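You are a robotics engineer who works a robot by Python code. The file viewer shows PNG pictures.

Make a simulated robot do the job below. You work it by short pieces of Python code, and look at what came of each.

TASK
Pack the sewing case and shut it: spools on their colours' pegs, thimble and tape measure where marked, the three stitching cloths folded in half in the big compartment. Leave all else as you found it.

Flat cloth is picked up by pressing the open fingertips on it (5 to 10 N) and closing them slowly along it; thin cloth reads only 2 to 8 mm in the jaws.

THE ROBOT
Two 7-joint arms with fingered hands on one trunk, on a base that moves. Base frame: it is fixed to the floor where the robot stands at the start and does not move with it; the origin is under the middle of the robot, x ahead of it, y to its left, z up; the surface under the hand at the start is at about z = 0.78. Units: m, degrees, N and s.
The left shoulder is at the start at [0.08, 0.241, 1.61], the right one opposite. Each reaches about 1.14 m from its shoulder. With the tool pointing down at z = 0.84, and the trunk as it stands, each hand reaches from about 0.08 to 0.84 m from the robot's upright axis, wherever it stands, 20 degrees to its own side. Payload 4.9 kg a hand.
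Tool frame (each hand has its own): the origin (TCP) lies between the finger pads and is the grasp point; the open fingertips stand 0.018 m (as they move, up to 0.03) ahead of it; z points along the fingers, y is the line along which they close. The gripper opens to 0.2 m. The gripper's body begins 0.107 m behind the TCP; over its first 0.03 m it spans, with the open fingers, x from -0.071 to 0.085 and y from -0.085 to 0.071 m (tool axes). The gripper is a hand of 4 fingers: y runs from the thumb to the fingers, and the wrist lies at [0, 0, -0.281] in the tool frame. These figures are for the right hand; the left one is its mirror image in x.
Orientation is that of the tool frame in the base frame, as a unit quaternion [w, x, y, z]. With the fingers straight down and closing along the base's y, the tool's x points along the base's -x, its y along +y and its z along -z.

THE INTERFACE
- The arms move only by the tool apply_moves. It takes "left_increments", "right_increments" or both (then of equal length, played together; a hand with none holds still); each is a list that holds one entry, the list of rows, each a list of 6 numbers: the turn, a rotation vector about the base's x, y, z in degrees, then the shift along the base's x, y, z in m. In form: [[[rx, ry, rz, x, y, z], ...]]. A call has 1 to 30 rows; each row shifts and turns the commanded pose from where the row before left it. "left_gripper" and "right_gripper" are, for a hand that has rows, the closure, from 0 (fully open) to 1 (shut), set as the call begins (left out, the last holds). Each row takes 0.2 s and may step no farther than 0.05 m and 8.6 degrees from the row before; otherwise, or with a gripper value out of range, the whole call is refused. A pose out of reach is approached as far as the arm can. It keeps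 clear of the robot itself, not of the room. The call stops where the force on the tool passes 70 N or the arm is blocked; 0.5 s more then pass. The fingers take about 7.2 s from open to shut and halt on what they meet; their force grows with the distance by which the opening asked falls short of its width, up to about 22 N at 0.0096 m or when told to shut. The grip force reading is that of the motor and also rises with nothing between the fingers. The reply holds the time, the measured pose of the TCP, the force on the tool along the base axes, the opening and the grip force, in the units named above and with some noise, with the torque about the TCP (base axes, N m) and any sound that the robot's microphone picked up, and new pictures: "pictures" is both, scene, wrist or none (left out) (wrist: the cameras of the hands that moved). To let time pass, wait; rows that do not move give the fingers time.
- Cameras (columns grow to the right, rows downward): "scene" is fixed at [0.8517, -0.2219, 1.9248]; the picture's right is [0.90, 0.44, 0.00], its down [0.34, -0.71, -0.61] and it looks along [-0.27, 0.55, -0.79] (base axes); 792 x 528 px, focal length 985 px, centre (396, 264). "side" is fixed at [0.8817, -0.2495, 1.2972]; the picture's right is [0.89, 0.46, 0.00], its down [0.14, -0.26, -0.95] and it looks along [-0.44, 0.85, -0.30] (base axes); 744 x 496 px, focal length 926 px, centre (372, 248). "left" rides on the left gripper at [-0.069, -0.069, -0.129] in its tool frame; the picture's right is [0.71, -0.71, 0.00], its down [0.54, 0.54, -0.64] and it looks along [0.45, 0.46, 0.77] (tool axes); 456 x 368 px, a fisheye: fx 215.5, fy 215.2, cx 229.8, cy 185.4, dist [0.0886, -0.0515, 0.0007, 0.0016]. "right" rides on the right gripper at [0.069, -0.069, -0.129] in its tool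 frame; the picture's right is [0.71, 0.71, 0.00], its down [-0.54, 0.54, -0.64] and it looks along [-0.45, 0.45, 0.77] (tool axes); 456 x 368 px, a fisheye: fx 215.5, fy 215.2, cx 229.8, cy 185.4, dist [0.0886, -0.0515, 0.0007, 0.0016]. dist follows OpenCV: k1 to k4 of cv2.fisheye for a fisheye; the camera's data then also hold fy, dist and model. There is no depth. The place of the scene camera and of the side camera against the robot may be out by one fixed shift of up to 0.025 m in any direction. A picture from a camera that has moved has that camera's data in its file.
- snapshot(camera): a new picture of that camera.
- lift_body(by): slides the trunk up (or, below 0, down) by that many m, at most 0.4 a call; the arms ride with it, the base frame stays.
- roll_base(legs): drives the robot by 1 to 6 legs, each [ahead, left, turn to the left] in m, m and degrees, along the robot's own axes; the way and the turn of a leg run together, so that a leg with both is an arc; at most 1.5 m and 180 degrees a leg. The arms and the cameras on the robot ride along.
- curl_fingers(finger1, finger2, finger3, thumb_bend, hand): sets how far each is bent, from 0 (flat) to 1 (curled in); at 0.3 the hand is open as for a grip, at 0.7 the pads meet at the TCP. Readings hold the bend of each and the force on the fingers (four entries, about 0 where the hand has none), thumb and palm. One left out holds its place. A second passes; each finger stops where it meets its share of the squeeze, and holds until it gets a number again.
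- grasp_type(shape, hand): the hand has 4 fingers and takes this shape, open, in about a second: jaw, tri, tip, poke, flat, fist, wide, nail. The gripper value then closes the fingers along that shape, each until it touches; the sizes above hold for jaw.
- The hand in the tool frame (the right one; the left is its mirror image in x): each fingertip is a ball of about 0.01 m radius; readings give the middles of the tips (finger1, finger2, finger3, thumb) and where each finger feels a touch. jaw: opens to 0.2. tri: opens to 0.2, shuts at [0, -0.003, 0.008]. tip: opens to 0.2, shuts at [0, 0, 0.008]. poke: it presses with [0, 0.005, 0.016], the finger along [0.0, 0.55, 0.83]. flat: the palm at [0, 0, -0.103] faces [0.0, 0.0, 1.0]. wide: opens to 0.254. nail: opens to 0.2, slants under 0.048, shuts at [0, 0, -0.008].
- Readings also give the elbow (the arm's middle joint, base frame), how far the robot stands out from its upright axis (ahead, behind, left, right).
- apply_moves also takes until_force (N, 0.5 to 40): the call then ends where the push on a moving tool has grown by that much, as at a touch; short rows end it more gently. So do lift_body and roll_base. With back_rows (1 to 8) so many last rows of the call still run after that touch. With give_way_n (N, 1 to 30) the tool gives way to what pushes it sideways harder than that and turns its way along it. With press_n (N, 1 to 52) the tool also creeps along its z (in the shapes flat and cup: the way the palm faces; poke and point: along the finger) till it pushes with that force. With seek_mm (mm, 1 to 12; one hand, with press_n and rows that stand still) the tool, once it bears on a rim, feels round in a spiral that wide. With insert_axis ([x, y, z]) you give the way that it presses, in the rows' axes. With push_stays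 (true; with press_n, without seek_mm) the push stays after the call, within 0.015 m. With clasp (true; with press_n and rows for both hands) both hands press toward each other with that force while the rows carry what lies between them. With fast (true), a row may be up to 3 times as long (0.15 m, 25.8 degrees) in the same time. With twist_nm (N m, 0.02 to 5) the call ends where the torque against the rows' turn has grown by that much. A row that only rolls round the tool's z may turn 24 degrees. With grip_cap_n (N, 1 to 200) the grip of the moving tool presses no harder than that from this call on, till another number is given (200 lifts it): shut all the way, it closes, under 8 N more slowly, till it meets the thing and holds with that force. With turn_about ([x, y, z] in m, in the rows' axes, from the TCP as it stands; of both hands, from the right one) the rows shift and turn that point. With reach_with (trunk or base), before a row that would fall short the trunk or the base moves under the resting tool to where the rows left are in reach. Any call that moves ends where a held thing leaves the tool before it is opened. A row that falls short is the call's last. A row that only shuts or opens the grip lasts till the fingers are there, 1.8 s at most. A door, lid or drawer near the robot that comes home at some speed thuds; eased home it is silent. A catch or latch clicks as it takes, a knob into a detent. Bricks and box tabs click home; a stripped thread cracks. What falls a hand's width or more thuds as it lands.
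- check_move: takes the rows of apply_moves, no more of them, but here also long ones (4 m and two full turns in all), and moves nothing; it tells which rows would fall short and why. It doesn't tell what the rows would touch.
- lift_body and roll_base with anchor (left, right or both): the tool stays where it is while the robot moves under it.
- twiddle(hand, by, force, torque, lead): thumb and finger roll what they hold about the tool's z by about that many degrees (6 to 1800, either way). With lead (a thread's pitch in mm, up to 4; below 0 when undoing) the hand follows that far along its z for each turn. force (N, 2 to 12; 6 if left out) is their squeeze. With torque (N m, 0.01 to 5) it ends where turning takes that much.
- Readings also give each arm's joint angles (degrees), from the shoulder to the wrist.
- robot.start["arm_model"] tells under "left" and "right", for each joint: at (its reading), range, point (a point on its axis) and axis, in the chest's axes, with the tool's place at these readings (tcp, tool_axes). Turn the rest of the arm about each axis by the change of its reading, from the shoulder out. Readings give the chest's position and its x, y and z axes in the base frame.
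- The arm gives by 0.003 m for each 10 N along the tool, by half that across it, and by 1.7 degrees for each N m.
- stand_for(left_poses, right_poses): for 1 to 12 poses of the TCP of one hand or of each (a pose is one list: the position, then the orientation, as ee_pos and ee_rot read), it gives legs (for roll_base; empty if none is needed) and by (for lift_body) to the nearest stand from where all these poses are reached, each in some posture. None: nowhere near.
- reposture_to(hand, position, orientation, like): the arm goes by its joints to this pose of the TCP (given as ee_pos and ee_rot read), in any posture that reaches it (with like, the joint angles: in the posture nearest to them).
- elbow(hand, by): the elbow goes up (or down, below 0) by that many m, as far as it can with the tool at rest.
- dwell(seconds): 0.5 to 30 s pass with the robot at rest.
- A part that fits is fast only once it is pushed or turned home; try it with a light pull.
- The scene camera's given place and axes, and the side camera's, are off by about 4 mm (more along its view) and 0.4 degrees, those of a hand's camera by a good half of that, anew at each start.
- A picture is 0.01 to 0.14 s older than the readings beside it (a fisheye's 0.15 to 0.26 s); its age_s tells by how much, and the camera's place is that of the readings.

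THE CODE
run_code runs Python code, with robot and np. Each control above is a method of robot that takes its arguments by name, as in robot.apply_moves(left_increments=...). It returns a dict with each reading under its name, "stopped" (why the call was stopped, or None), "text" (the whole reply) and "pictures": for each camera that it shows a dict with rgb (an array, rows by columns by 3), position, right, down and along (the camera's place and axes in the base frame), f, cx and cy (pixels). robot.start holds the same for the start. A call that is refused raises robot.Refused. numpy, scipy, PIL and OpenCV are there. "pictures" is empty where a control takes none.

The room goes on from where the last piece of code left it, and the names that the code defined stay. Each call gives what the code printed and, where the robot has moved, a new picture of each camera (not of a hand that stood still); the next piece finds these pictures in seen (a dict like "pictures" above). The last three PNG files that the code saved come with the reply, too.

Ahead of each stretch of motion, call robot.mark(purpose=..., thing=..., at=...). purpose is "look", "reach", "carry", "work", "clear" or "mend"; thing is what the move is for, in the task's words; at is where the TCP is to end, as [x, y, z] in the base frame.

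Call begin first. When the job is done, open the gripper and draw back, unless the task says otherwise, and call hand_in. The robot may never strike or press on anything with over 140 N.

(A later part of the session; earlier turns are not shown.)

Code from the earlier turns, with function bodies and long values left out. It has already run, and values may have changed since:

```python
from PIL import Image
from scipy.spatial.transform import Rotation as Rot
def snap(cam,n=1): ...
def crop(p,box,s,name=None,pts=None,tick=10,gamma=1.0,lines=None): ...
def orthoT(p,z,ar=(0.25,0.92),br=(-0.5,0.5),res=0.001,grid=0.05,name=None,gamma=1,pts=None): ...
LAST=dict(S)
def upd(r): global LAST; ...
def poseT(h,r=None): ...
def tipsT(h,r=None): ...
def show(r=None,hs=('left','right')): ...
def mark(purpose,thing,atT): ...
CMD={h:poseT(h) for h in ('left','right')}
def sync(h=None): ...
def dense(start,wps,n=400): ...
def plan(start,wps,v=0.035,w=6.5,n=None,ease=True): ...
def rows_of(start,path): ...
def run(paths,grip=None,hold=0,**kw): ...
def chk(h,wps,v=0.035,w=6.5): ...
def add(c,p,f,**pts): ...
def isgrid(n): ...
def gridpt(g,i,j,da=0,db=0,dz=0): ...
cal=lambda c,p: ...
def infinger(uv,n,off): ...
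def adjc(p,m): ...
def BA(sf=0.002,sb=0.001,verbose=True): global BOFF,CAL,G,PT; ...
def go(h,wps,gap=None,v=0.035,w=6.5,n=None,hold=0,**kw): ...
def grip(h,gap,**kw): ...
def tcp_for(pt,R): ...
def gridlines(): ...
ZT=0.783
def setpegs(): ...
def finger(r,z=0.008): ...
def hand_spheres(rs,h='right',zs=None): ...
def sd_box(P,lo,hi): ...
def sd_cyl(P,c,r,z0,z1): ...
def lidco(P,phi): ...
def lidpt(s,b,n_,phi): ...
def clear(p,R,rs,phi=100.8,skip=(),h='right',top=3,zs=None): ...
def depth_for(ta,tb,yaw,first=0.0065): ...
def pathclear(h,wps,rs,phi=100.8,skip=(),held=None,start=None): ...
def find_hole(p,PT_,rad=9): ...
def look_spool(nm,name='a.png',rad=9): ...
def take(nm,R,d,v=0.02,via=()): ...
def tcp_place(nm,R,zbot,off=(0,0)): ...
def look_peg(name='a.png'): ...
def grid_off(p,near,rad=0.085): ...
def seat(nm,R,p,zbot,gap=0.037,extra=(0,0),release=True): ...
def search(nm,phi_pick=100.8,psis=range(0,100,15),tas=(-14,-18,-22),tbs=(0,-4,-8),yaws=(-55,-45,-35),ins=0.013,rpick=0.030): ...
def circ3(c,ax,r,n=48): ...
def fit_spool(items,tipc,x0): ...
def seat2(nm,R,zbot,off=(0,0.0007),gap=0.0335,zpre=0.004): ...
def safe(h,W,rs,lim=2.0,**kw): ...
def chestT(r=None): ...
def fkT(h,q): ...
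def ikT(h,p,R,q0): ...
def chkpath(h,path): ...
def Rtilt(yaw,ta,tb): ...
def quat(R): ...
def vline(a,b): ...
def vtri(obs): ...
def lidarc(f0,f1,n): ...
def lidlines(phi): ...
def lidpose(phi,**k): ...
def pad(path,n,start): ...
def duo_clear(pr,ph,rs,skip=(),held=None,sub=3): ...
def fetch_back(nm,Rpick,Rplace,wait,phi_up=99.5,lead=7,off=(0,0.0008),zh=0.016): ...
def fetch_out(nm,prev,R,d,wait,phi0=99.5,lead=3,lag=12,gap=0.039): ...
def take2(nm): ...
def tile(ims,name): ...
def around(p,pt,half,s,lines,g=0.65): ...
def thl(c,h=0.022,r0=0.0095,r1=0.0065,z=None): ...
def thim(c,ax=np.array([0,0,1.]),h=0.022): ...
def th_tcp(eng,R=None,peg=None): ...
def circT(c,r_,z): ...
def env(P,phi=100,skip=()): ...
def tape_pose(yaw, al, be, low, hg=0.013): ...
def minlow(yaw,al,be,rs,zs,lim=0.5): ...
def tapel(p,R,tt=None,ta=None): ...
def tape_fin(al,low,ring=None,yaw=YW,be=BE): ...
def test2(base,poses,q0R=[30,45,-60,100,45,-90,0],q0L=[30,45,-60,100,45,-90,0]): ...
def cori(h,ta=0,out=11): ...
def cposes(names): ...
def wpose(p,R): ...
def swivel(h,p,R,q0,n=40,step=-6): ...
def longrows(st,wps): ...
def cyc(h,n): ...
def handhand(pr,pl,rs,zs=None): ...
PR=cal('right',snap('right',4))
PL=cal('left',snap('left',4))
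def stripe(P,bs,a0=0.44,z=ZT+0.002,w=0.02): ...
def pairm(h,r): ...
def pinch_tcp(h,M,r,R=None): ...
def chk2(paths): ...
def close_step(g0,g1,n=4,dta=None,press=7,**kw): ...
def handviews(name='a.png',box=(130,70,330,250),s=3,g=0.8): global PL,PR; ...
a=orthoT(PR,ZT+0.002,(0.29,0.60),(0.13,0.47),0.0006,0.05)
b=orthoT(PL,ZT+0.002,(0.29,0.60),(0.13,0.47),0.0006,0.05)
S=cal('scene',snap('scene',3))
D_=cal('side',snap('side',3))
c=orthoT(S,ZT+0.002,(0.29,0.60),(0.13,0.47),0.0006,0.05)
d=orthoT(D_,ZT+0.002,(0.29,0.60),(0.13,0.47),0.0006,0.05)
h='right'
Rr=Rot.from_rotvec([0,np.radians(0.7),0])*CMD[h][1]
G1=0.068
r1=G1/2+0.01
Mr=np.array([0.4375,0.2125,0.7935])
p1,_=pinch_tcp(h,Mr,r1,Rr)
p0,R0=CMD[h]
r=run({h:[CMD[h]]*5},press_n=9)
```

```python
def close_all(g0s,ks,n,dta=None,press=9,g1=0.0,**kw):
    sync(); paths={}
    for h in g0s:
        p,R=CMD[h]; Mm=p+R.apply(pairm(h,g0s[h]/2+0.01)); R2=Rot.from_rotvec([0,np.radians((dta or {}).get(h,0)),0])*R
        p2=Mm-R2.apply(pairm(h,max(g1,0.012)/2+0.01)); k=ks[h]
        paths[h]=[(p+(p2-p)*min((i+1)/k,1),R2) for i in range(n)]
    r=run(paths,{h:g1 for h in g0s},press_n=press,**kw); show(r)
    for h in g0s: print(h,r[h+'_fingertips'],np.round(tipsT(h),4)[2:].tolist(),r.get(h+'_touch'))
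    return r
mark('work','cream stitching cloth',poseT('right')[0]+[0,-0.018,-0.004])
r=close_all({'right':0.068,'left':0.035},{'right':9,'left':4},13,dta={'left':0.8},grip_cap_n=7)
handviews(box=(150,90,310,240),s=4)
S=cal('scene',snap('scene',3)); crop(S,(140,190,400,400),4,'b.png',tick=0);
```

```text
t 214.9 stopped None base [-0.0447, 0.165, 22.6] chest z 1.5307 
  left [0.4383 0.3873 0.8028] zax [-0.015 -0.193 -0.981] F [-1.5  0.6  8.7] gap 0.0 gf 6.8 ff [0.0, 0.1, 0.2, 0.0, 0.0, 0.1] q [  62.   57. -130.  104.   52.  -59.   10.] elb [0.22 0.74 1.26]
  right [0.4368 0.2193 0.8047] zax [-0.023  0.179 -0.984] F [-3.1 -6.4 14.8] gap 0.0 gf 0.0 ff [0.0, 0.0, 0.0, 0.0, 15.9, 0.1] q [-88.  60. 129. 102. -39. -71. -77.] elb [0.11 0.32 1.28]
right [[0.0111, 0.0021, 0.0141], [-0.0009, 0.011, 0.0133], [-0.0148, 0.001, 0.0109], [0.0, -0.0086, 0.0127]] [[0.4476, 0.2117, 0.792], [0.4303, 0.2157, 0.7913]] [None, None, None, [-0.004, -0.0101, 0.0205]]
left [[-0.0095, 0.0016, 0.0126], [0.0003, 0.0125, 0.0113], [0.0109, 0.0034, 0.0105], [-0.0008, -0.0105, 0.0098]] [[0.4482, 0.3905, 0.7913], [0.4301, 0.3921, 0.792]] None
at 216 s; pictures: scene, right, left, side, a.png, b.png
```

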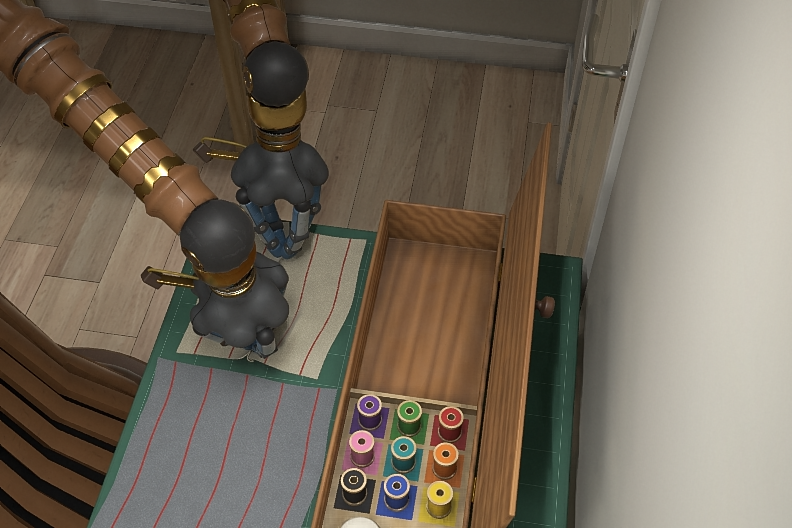

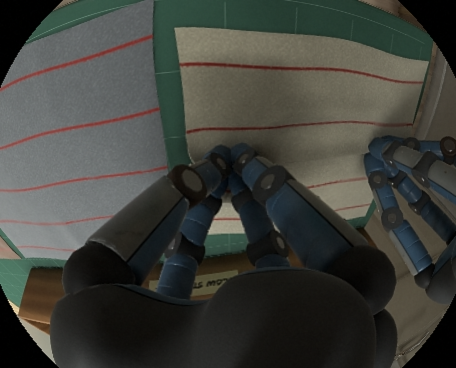

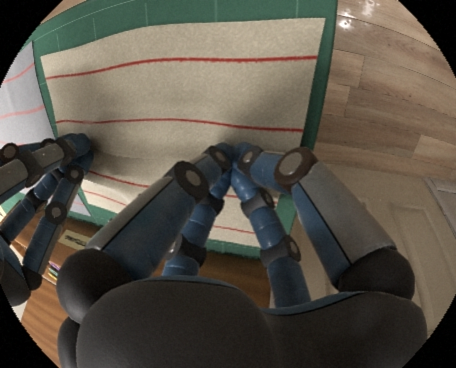

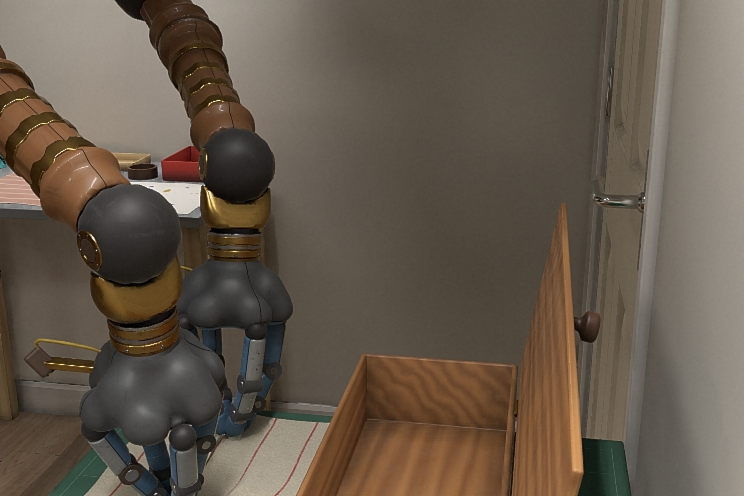

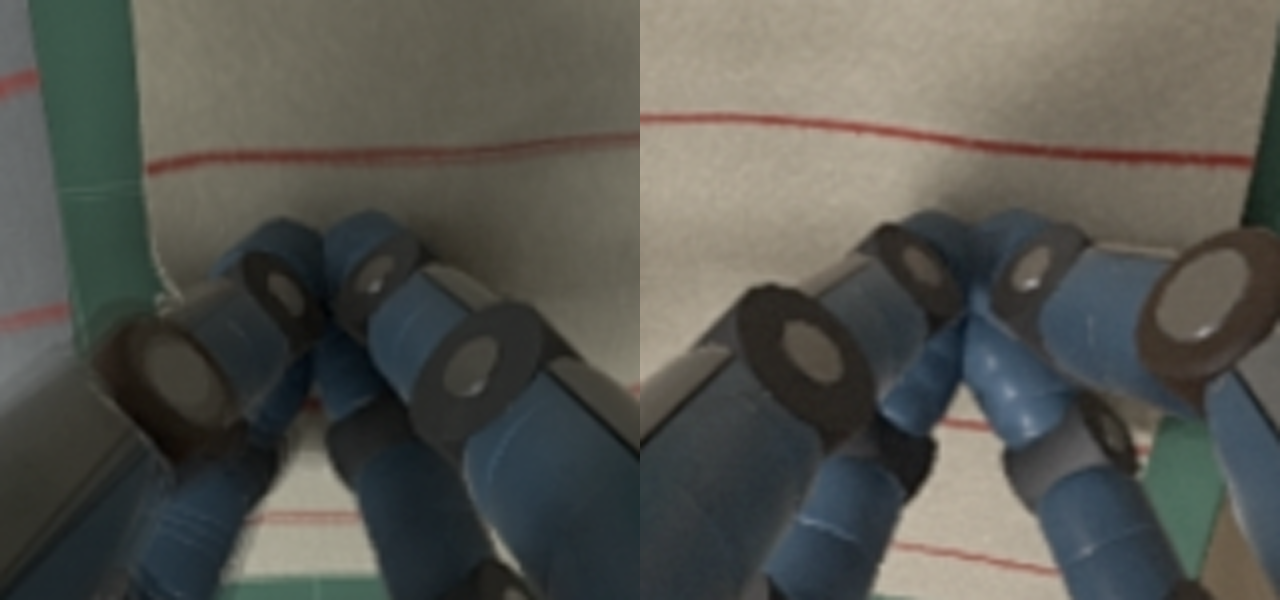

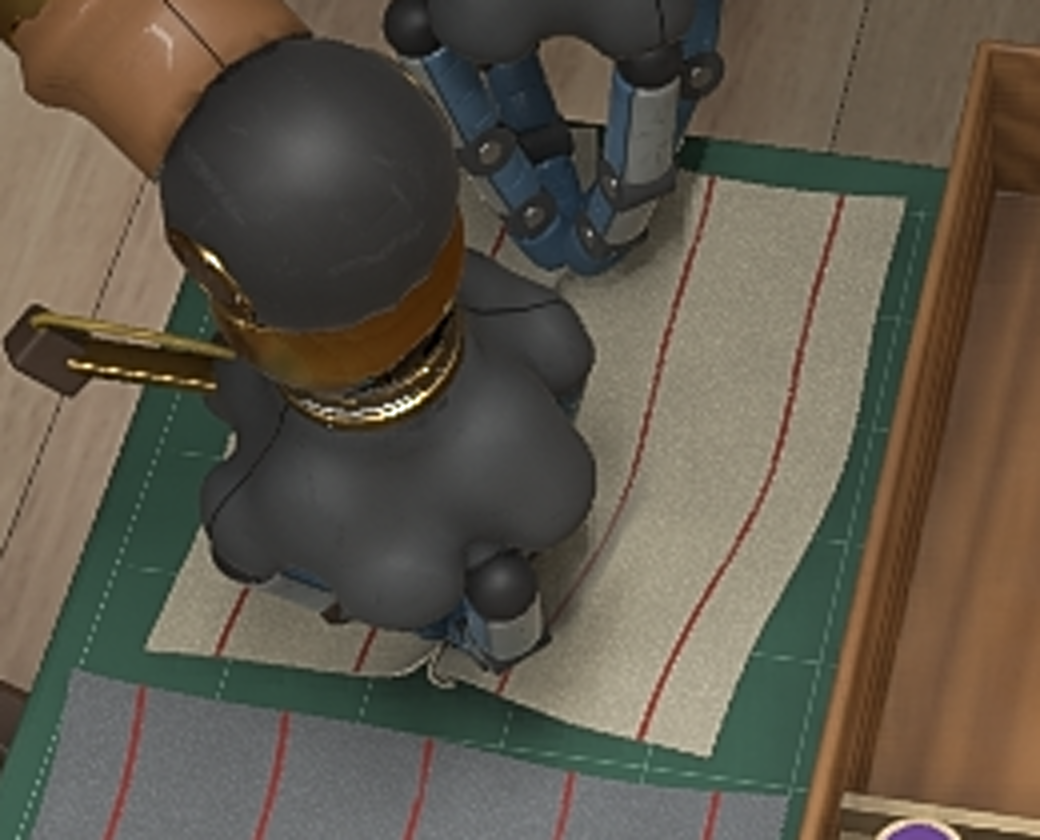

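```python
sync()
mark('work','cream stitching cloth',poseT('right')[0]+[0,0,0.115])
paths={h:[(CMD[h][0]+[0,0,z],CMD[h][1]) for z in (0.003,0.008,0.016,0.026,0.036,0.042,0.042)] for h in ('right','left')}
r=run(paths,grip_cap_n=12); show(r)
for h in paths: print(r[h+'_fingertips'],r.get(h+'_touch'))
handviews(box=(110,50,350,260),s=2.6)
S=cal('scene',snap('scene',3)); crop(S,(140,170,400,400),4,'b.png',tick=0);
```

```text
t 217.6 stopped None base [-0.0447, 0.1651, 22.6] chest z 1.5305 
  left [0.4384 0.3862 0.8407] zax [-0.015 -0.193 -0.981] F [ 0.1 -0.6 -2.2] gap 0.0 gf 2.8 ff [0.0, 0.0, 0.0, 0.0, 0.0, 0.0] q [  63.   59. -128.  110.   53.  -62.   12.] elb [0.22 0.75 1.28]
  right [0.437  0.2221 0.8409] zax [-0.022  0.187 -0.982] F [-0.5  0.2 -1. ] gap 0.0 gf 3.1 ff [0.0, 0.1, 0.0, 0.1, 0.0, 0.1] q [-89.  62. 128. 107. -40. -74. -78.] elb [0.1  0.33 1.3 ]
[[0.0118, 0.0005, 0.0108], [-0.0008, 0.0098, 0.0092], [-0.0121, 0.0005, 0.0106], [-0.0004, -0.0094, 0.0101]] None
[[-0.0112, 0.0015, 0.0105], [0.0015, 0.013, 0.0111], [0.0118, 0.0006, 0.0088], [-0.0008, -0.0105, 0.0098]] None
at 218 s; pictures: scene, right, left, side, a.png, b.png
```

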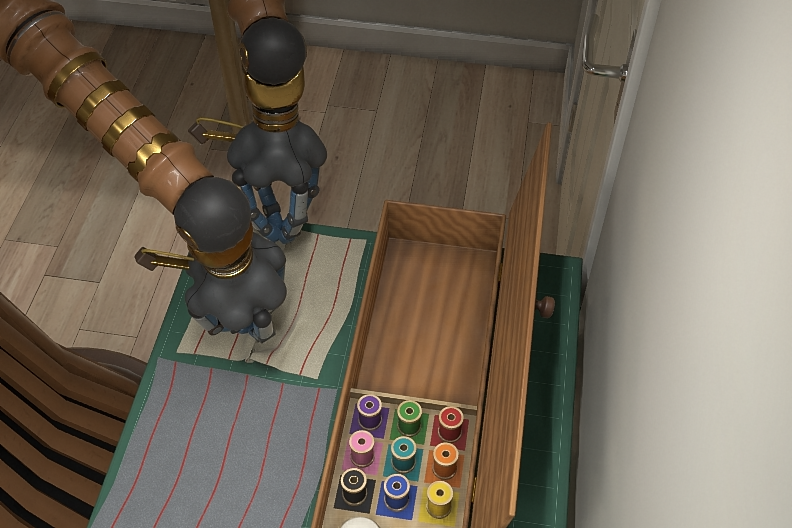

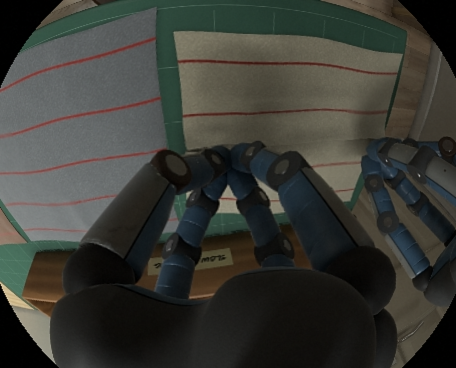

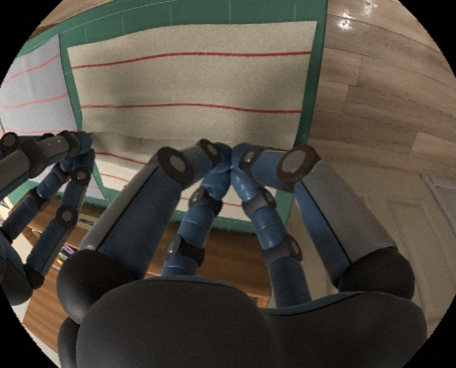

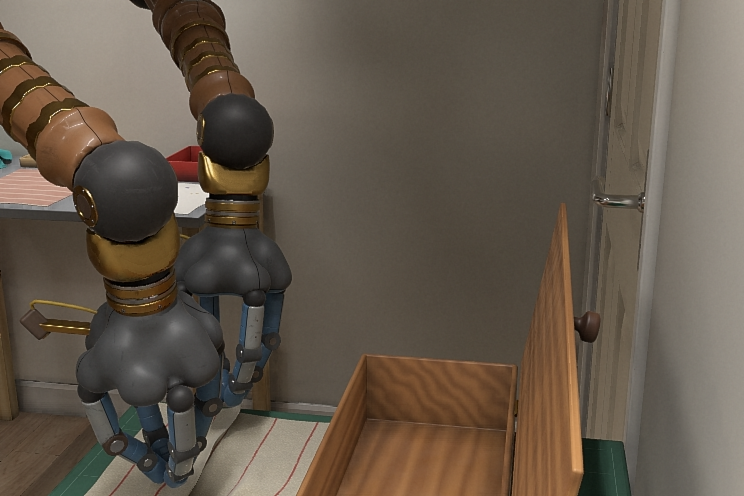

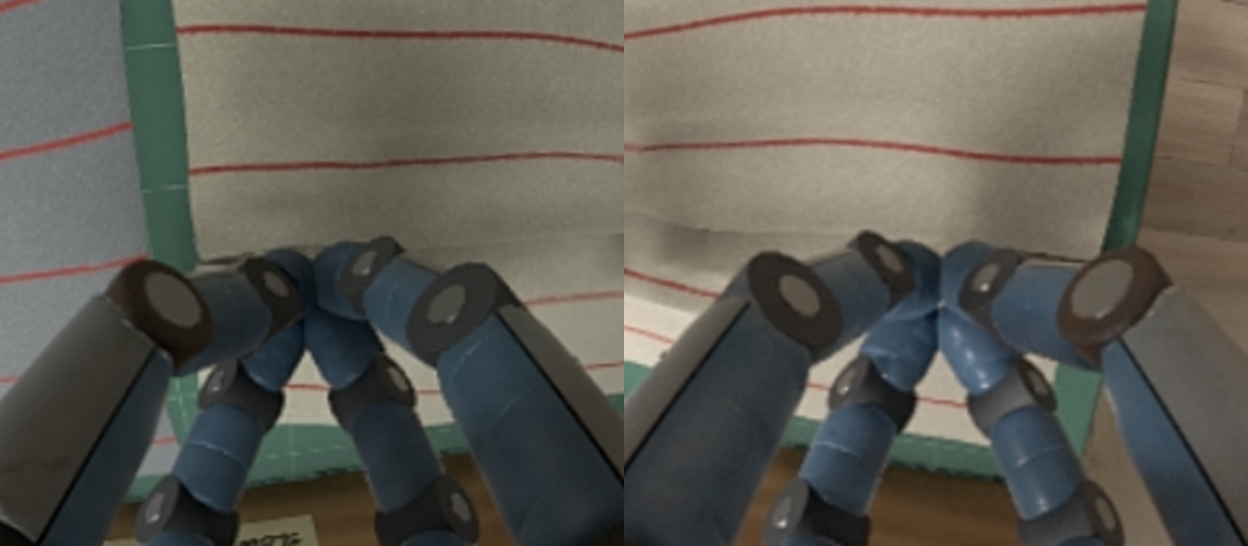

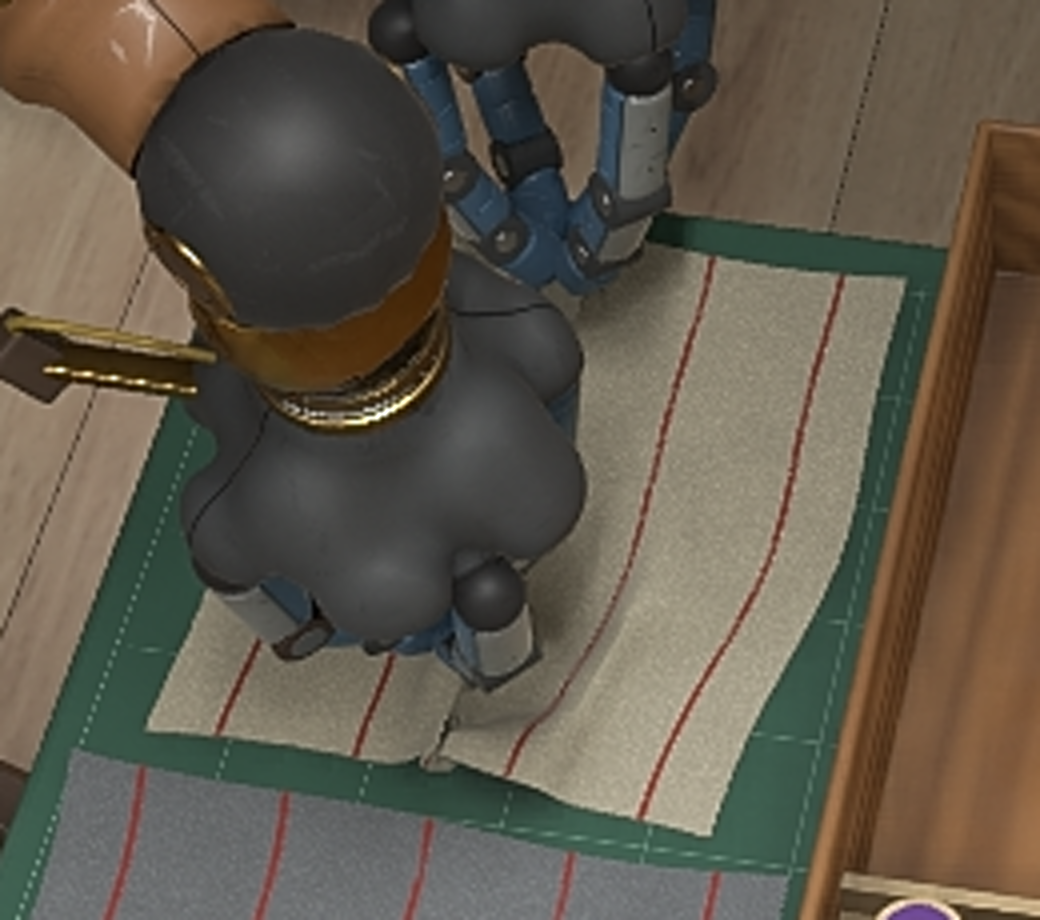

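```python
D_=cal('side',snap('side',6)); S=cal('scene',snap('scene',8))
crop(D_,(90,390,330,496),5,'a.png',tick=20)
crop(S,(205,320,305,390),11,'b.png',tick=10)
PR=cal('right',snap('right',6)); PL=cal('left',snap('left',6))
a=crop(PR,(165,110,400,200),5,tick=20,gamma=0.7); b=crop(PL,(75,110,310,200),5,tick=20,gamma=0.9)
Image.fromarray(np.vstack([a,b])).save('c.png')
```

```text
at 218 s; pictures: a.png, b.png, c.png
```

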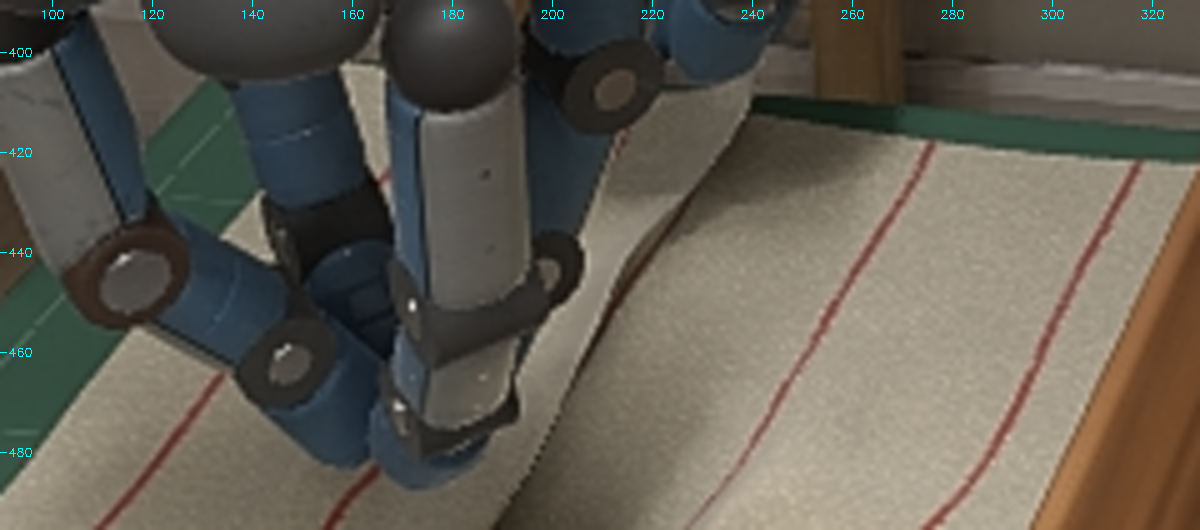

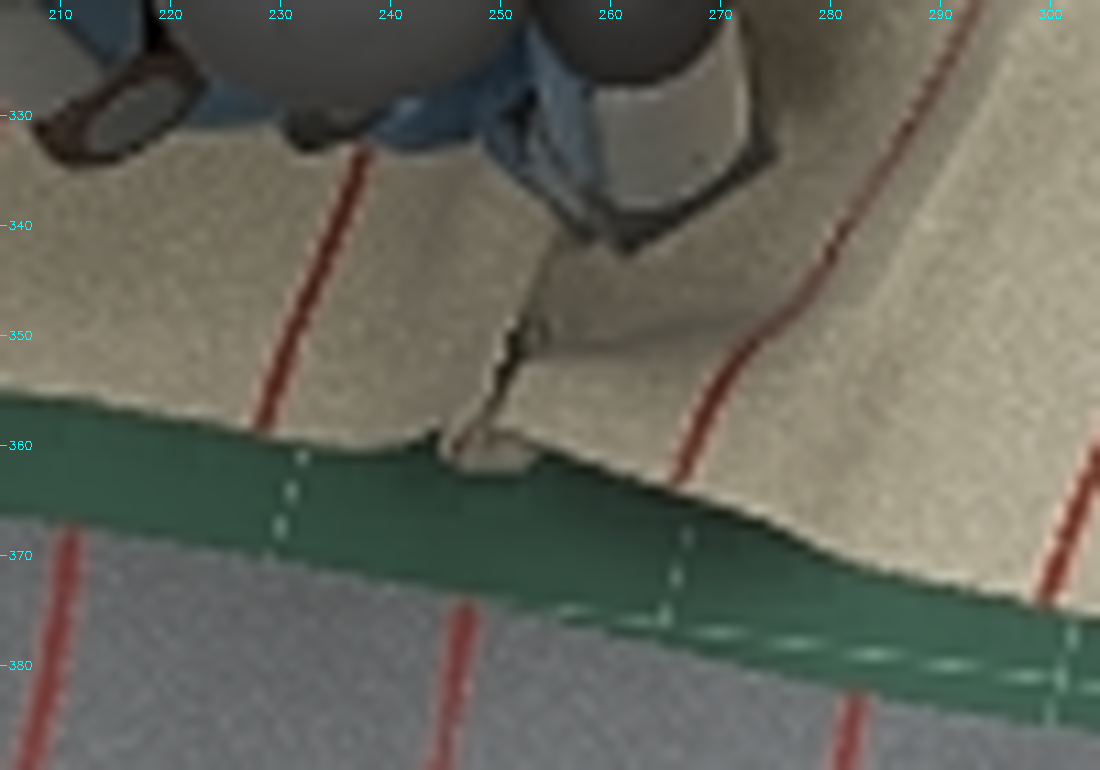

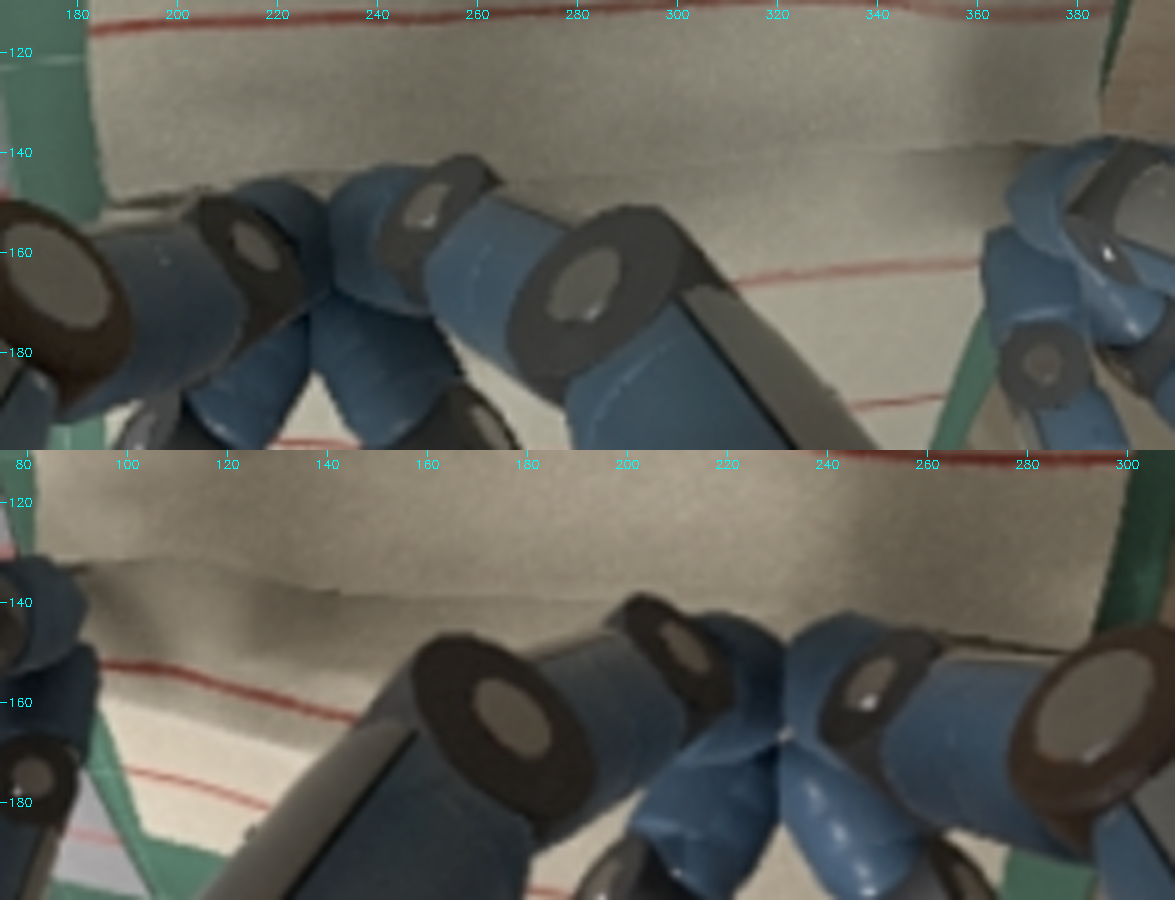

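```python
a=orthoT(PR,ZT+0.002,(0.29,0.60),(0.13,0.47),0.0006,0.05); b=orthoT(PL,ZT+0.002,(0.29,0.60),(0.13,0.47),0.0006,0.05); c=orthoT(S,ZT+0.002,(0.29,0.60),(0.13,0.47),0.0006,0.05)
Image.fromarray(np.hstack([a,b])).save('a.png'); Image.fromarray(c).save('b.png')
for a0 in (0.36,0.405,0.47,0.52):
    print(a0,stripe(PR,[0.2,0.225,0.25,0.3],a0),stripe(PL,[0.3,0.36,0.39,0.42],a0),stripe(S,[0.2,0.225,0.3,0.39,0.42],a0))
```

```text
0.36 [0.3601, 0.3622, 0.3638, 0.3623] [0.3605, 0.3605, 0.3607, 0.3573] [0.3615, 0.364, 0.3619, 0.3767, 0.3794]
0.405 [0.408, 0.4093, 0.4108, 0.4095] [0.4076, 0.4067, 0.4084, 0.4067] [0.4098, 0.4115, 0.3909, 0.3859, 0.3859]
0.47 [0.4512, 0.4683, 0.4574, 0.4536] [0.4722, 0.4588, 0.4577, 0.4643] [0.4634, 0.4733, 0.4844, 0.4839, 0.4836]
0.52 [0.5143, 0.5132, 0.5309, 0.5357] [0.5382, 0.5346, 0.5307, 0.5086] [0.5127, 0.517, 0.5328, 0.5325, 0.5332]
at 218 s; pictures: a.png, b.png
```

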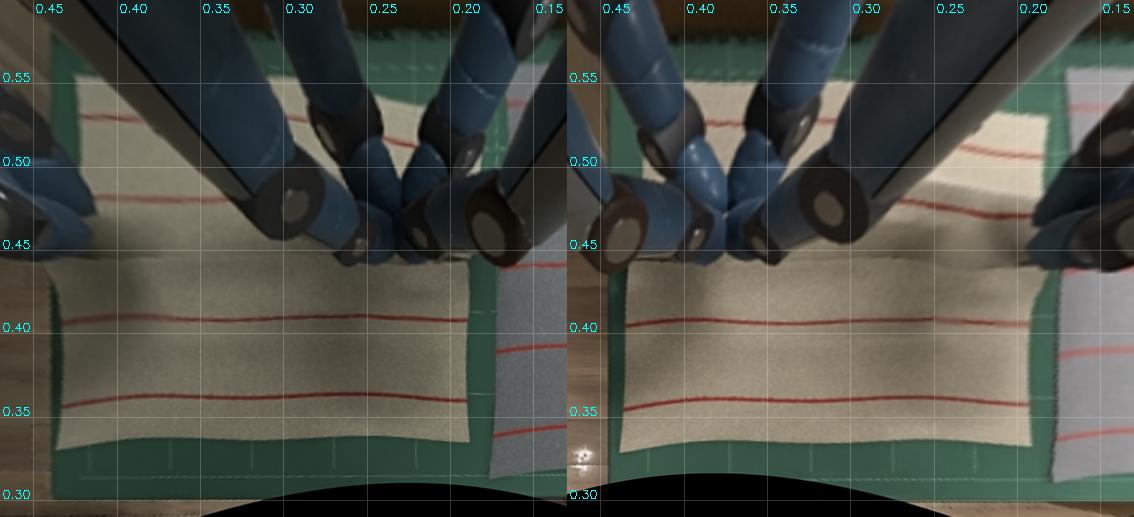

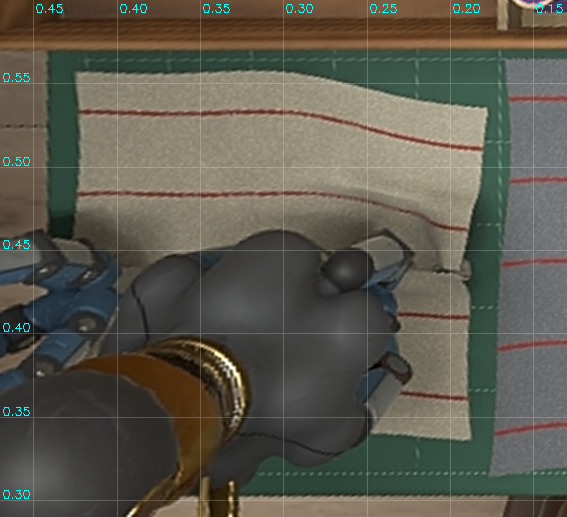

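```python
sync()
G0=0.05
C={'right':np.array([0.4385,0.311-0.082]),'left':np.array([0.4455,0.311+0.082])}
def vori(h,ta=0.4,out=0): return cori(h,ta,out)
paths={h:plan(CMD[h],[(np.array([*C[h],0.822]),vori(h)),(np.array([*C[h],0.8015]),vori(h))],n=8) for h in C}
print(handhand(paths['right'],paths['left'],[0.035]*4),chk2(paths))
mark('mend','cream stitching cloth',[*C['right'],0.80])
r=run(paths,{'right':G0,'left':G0},grip_cap_n=200); show(r)
r=run({h:[CMD[h]]*5 for h in C},press_n=7); show(r)
for h in C: print(np.round(tipsT(h),4).tolist(),r.get(h+'_touch'))
handviews(box=(150,90,310,240),s=4)
```

```text
26.4 every row is in reach
t 220.3 stopped None base [-0.0447, 0.1651, 22.6] chest z 1.5294 
  left [0.4452 0.3929 0.8015] zax [-0.004 -0.001 -1.   ] F [ 0.2 -1.6 -0.6] gap 0.0519 gf 0.1 ff [0.0, 0.0, 0.0, 0.0, 0.0, 0.0] q [  55.   56. -128.  105.   44.  -69.   20.] elb [0.26 0.72 1.26]
  right [0.4383 0.2293 0.8014] zax [-0.009  0.001 -1.   ] F [-0.2 -0.   0.2] gap 0.0489 gf 0.0 ff [0.0, 0.0, 0.0, 0.1, 0.0, 0.1] q [-91.  61. 127.  98. -52. -64. -65.] elb [0.09 0.32 1.29]
t 221.8 stopped None base [-0.0447, 0.1651, 22.6] chest z 1.5293 
  left [0.4444 0.3937 0.7982] zax [-0.006  0.    -1.   ] F [-1.5 -0.3  2.9] gap 0.05 gf 2.0 ff [0.1, 0.1, 0.0, 0.1, 0.0, 0.0] q [  55.   56. -128.  104.   44.  -69.   20.] elb [0.26 0.72 1.26]
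  right [0.4386 0.2293 0.8   ] zax [-0.009  0.001 -1.   ] F [-2.1  0.7  6.2] gap 0.051 gf 0.1 ff [0.0, 0.0, 0.1, 0.0, 0.0, 0.0] q [-91.  61. 126.  98. -52. -64. -65.] elb [0.09 0.32 1.29]
[[0.4156, 0.2544, 0.7932], [0.4638, 0.2539, 0.7911], [0.4625, 0.2045, 0.792], [0.414, 0.2048, 0.7917]] None
[[0.4246, 0.3733, 0.792], [0.4646, 0.3737, 0.7922], [0.4648, 0.4141, 0.7922], [0.4212, 0.4164, 0.7914]] None
at 222 s; pictures: scene, right, left, side, a.png
```

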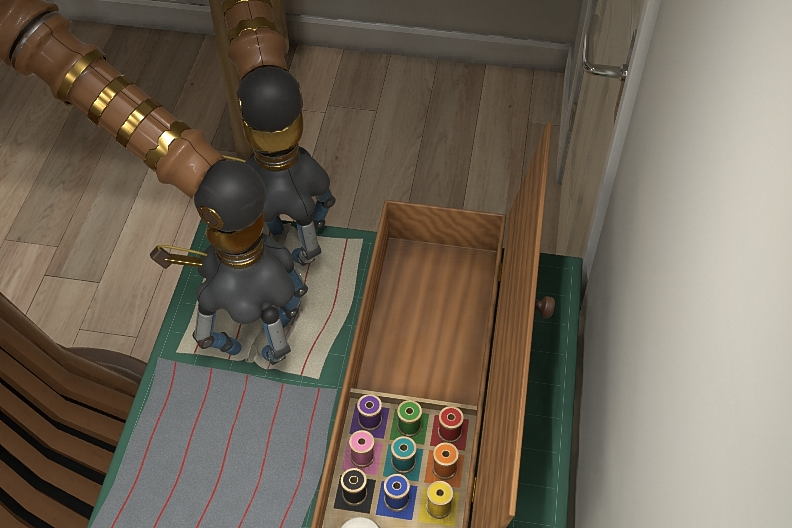

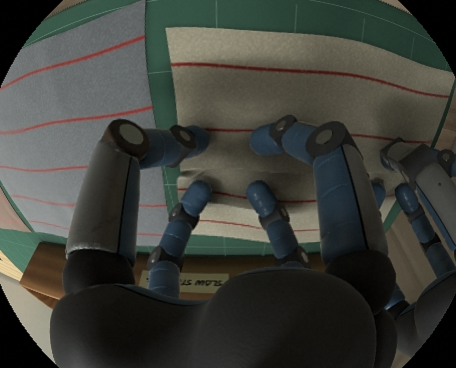

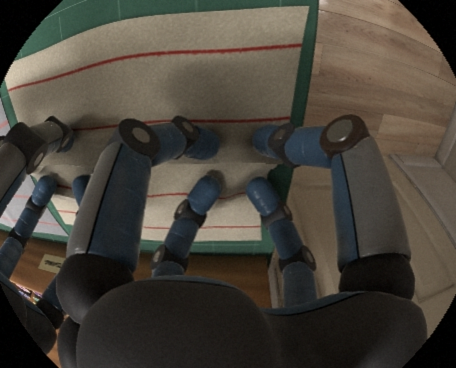

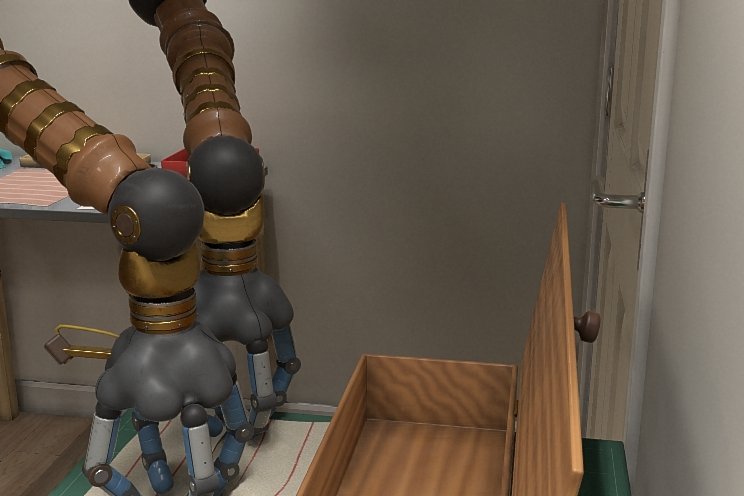

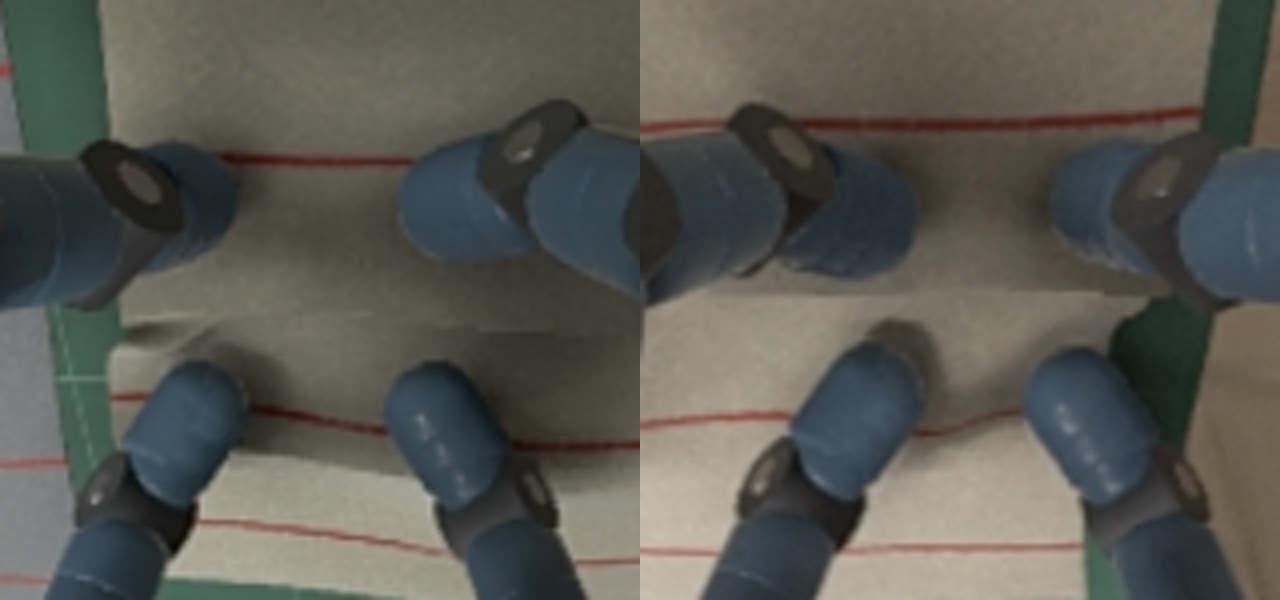

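```python
sync()
r=run({h:[CMD[h]]*8 for h in C},{'right':0.0,'left':0.0},press_n=7); show(r)
for h in C: print(r[h+'_fingertips'],r.get(h+'_touch'))
handviews(box=(150,90,310,240),s=4)
S=cal('scene',snap('scene',3)); crop(S,(140,170,400,400),4,'b.png',tick=0);
```

```text
t 225.8 stopped None base [-0.0447, 0.1651, 22.6] chest z 1.5294 
  left [0.4446 0.3932 0.7941] zax [-0.006  0.    -1.   ] F [-1.   1.6  7.3] gap 0.0273 gf 22.4 ff [0.0, 0.1, 0.0, 0.0, 0.0, 0.0] q [  55.   56. -129.  104.   44.  -69.   19.] elb [0.26 0.71 1.26]
  right [0.4379 0.2295 0.7972] zax [-0.011  0.002 -1.   ] F [-1.8 -2.2  7.1] gap 0.0202 gf 21.9 ff [0.0, 0.0, 0.0, 0.0, 0.0, 0.0] q [-91.  61. 127.  97. -52. -64. -65.] elb [0.09 0.32 1.29]
[[0.0125, 0.0029, 0.0047], [-0.001, 0.0134, 0.0018], [-0.0163, -0.0005, 0.0026], [0.0001, -0.0093, 0.0049]] None
[[-0.0087, -0.0018, 0.0006], [0.0005, 0.0113, 0.0012], [0.0087, -0.0005, 0.0007], [-0.0006, -0.0117, 0.0011]] None
at 226 s; pictures: scene, right, left, side, a.png, b.png
```

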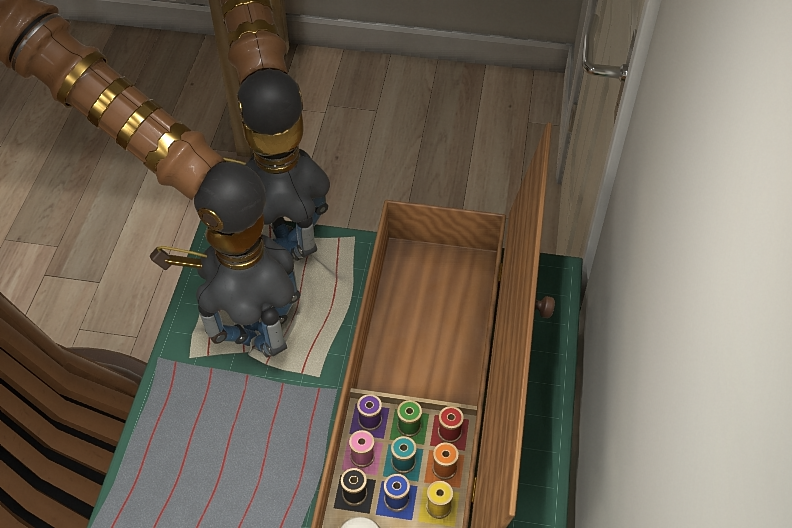

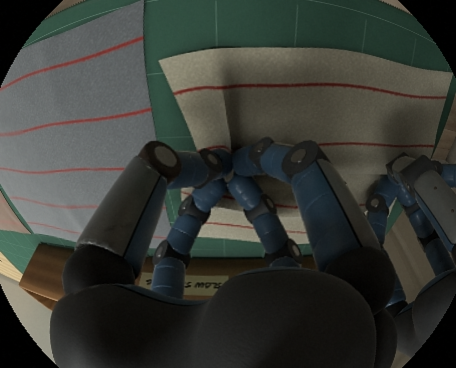

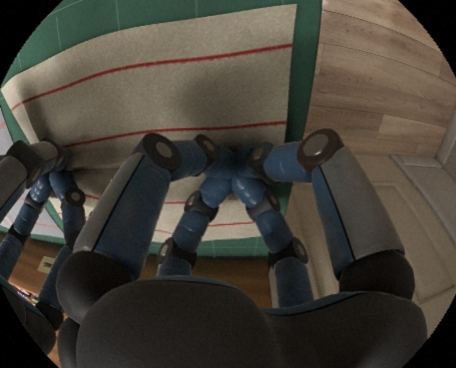

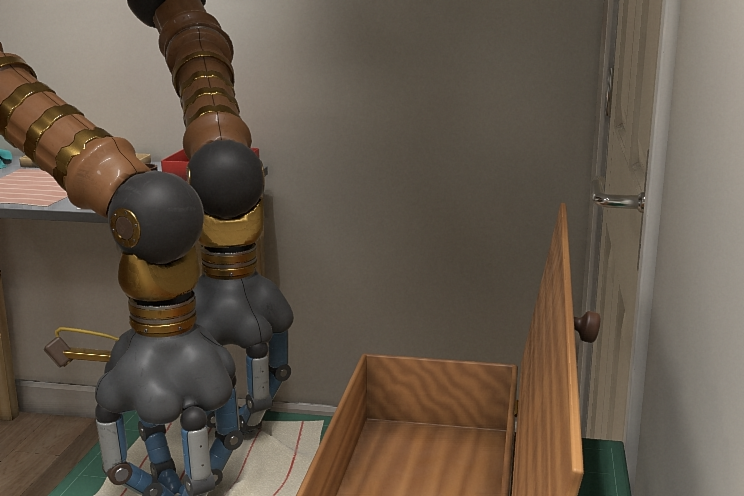

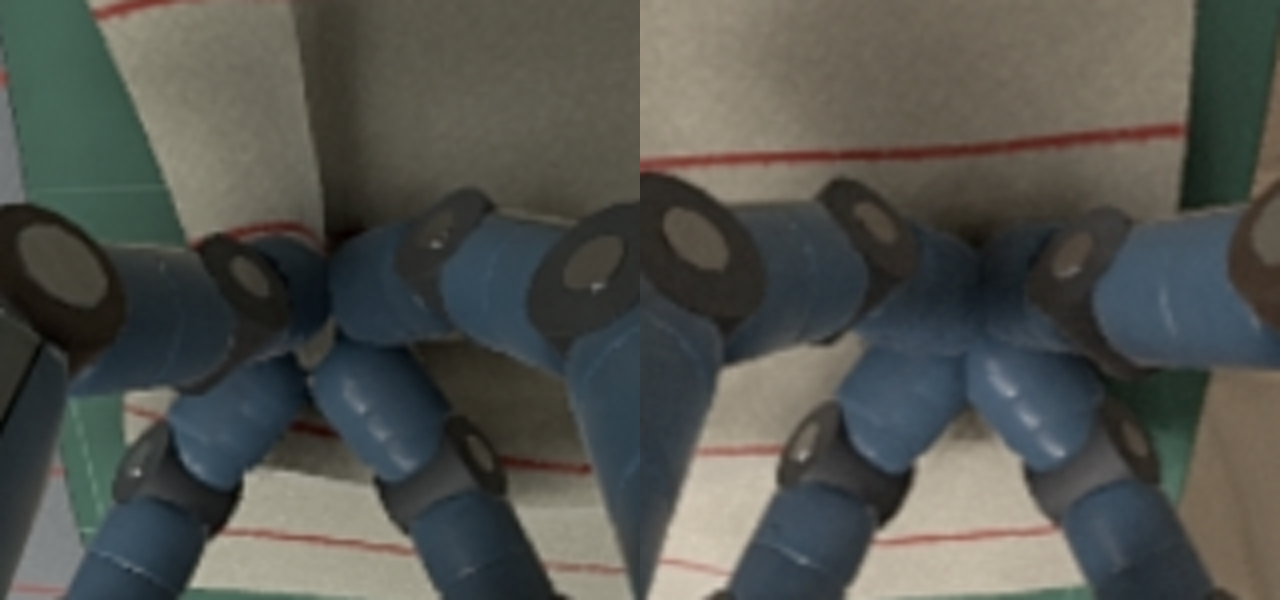

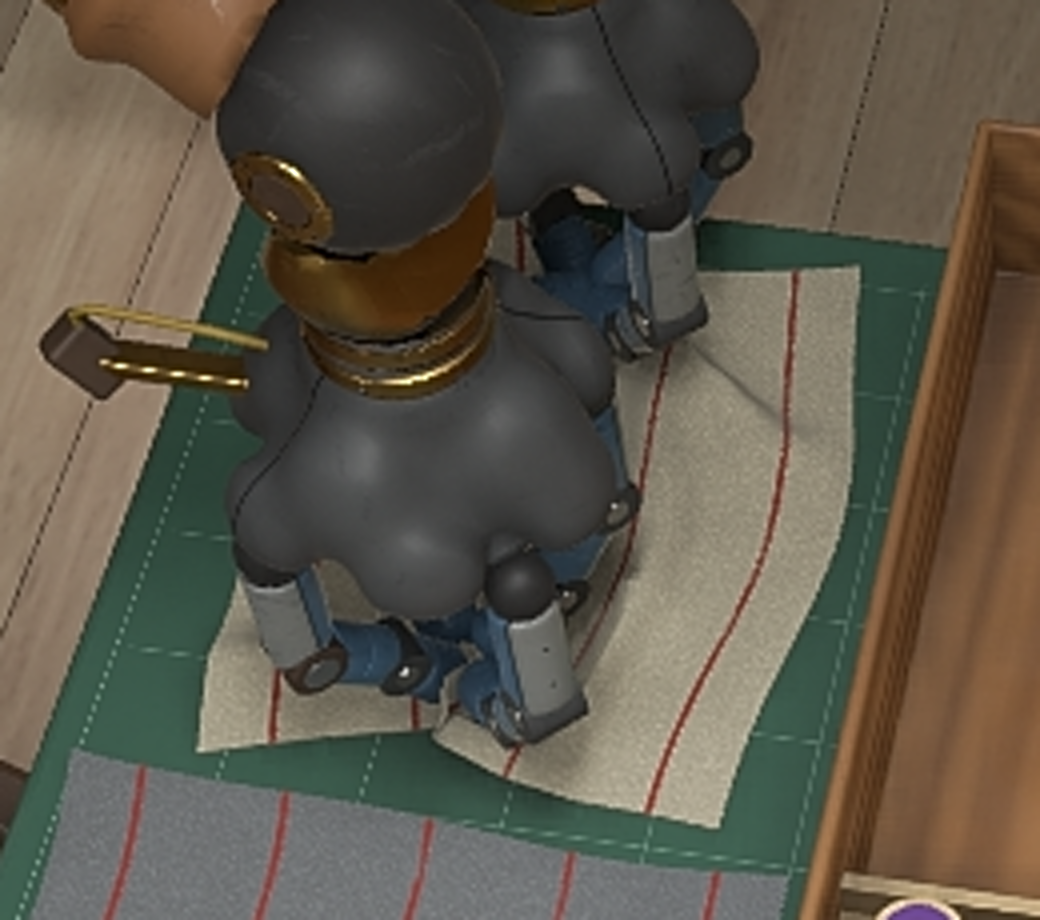

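```python
sync()
mark('work','cream stitching cloth',poseT('right')[0]+[0,0,0.115])
paths={h:[(CMD[h][0]+[0,0,z],CMD[h][1]) for z in (0.003,0.008,0.016,0.026,0.036,0.044,0.044)] for h in ('right','left')}
r=run(paths); show(r)
for h in paths: print(r[h+'_fingertips'],r.get(h+'_touch'))
handviews(box=(110,50,350,260),s=2.6)
S=cal('scene',snap('scene',3)); crop(S,(140,170,400,400),4,'b.png',tick=0);
```

```text
t 227.7 stopped None base [-0.0447, 0.1651, 22.6] chest z 1.5294 
  left [0.4454 0.3933 0.836 ] zax [-0.004 -0.001 -1.   ] F [ 0.3 -0.2 -1.2] gap 0.0216 gf 22.2 ff [0.0, 0.0, 0.0, 0.0, 0.0, 0.0] q [  56.   58. -127.  109.   46.  -72.   21.] elb [0.26 0.73 1.27]
  right [0.4386 0.2292 0.8387] zax [-0.009  0.001 -1.   ] F [-0.7  0.4 -0.3] gap 0.0197 gf 22.2 ff [0.0, 0.0, 0.0, 0.1, 0.1, 0.2] q [-92.  63. 125. 103. -53. -67. -66.] elb [0.08 0.33 1.31]
[[0.0121, 0.0033, 0.0048], [-0.0025, 0.0128, 0.002], [-0.0163, -0.0005, 0.0026], [0.0001, -0.0093, 0.0049]] None
[[-0.0082, -0.0009, 0.0021], [0.0, 0.0103, 0.0036], [0.0077, -0.0013, 0.0011], [-0.0005, -0.0128, 0.0036]] None
at 228 s; pictures: scene, right, left, side, a.png, b.png
```

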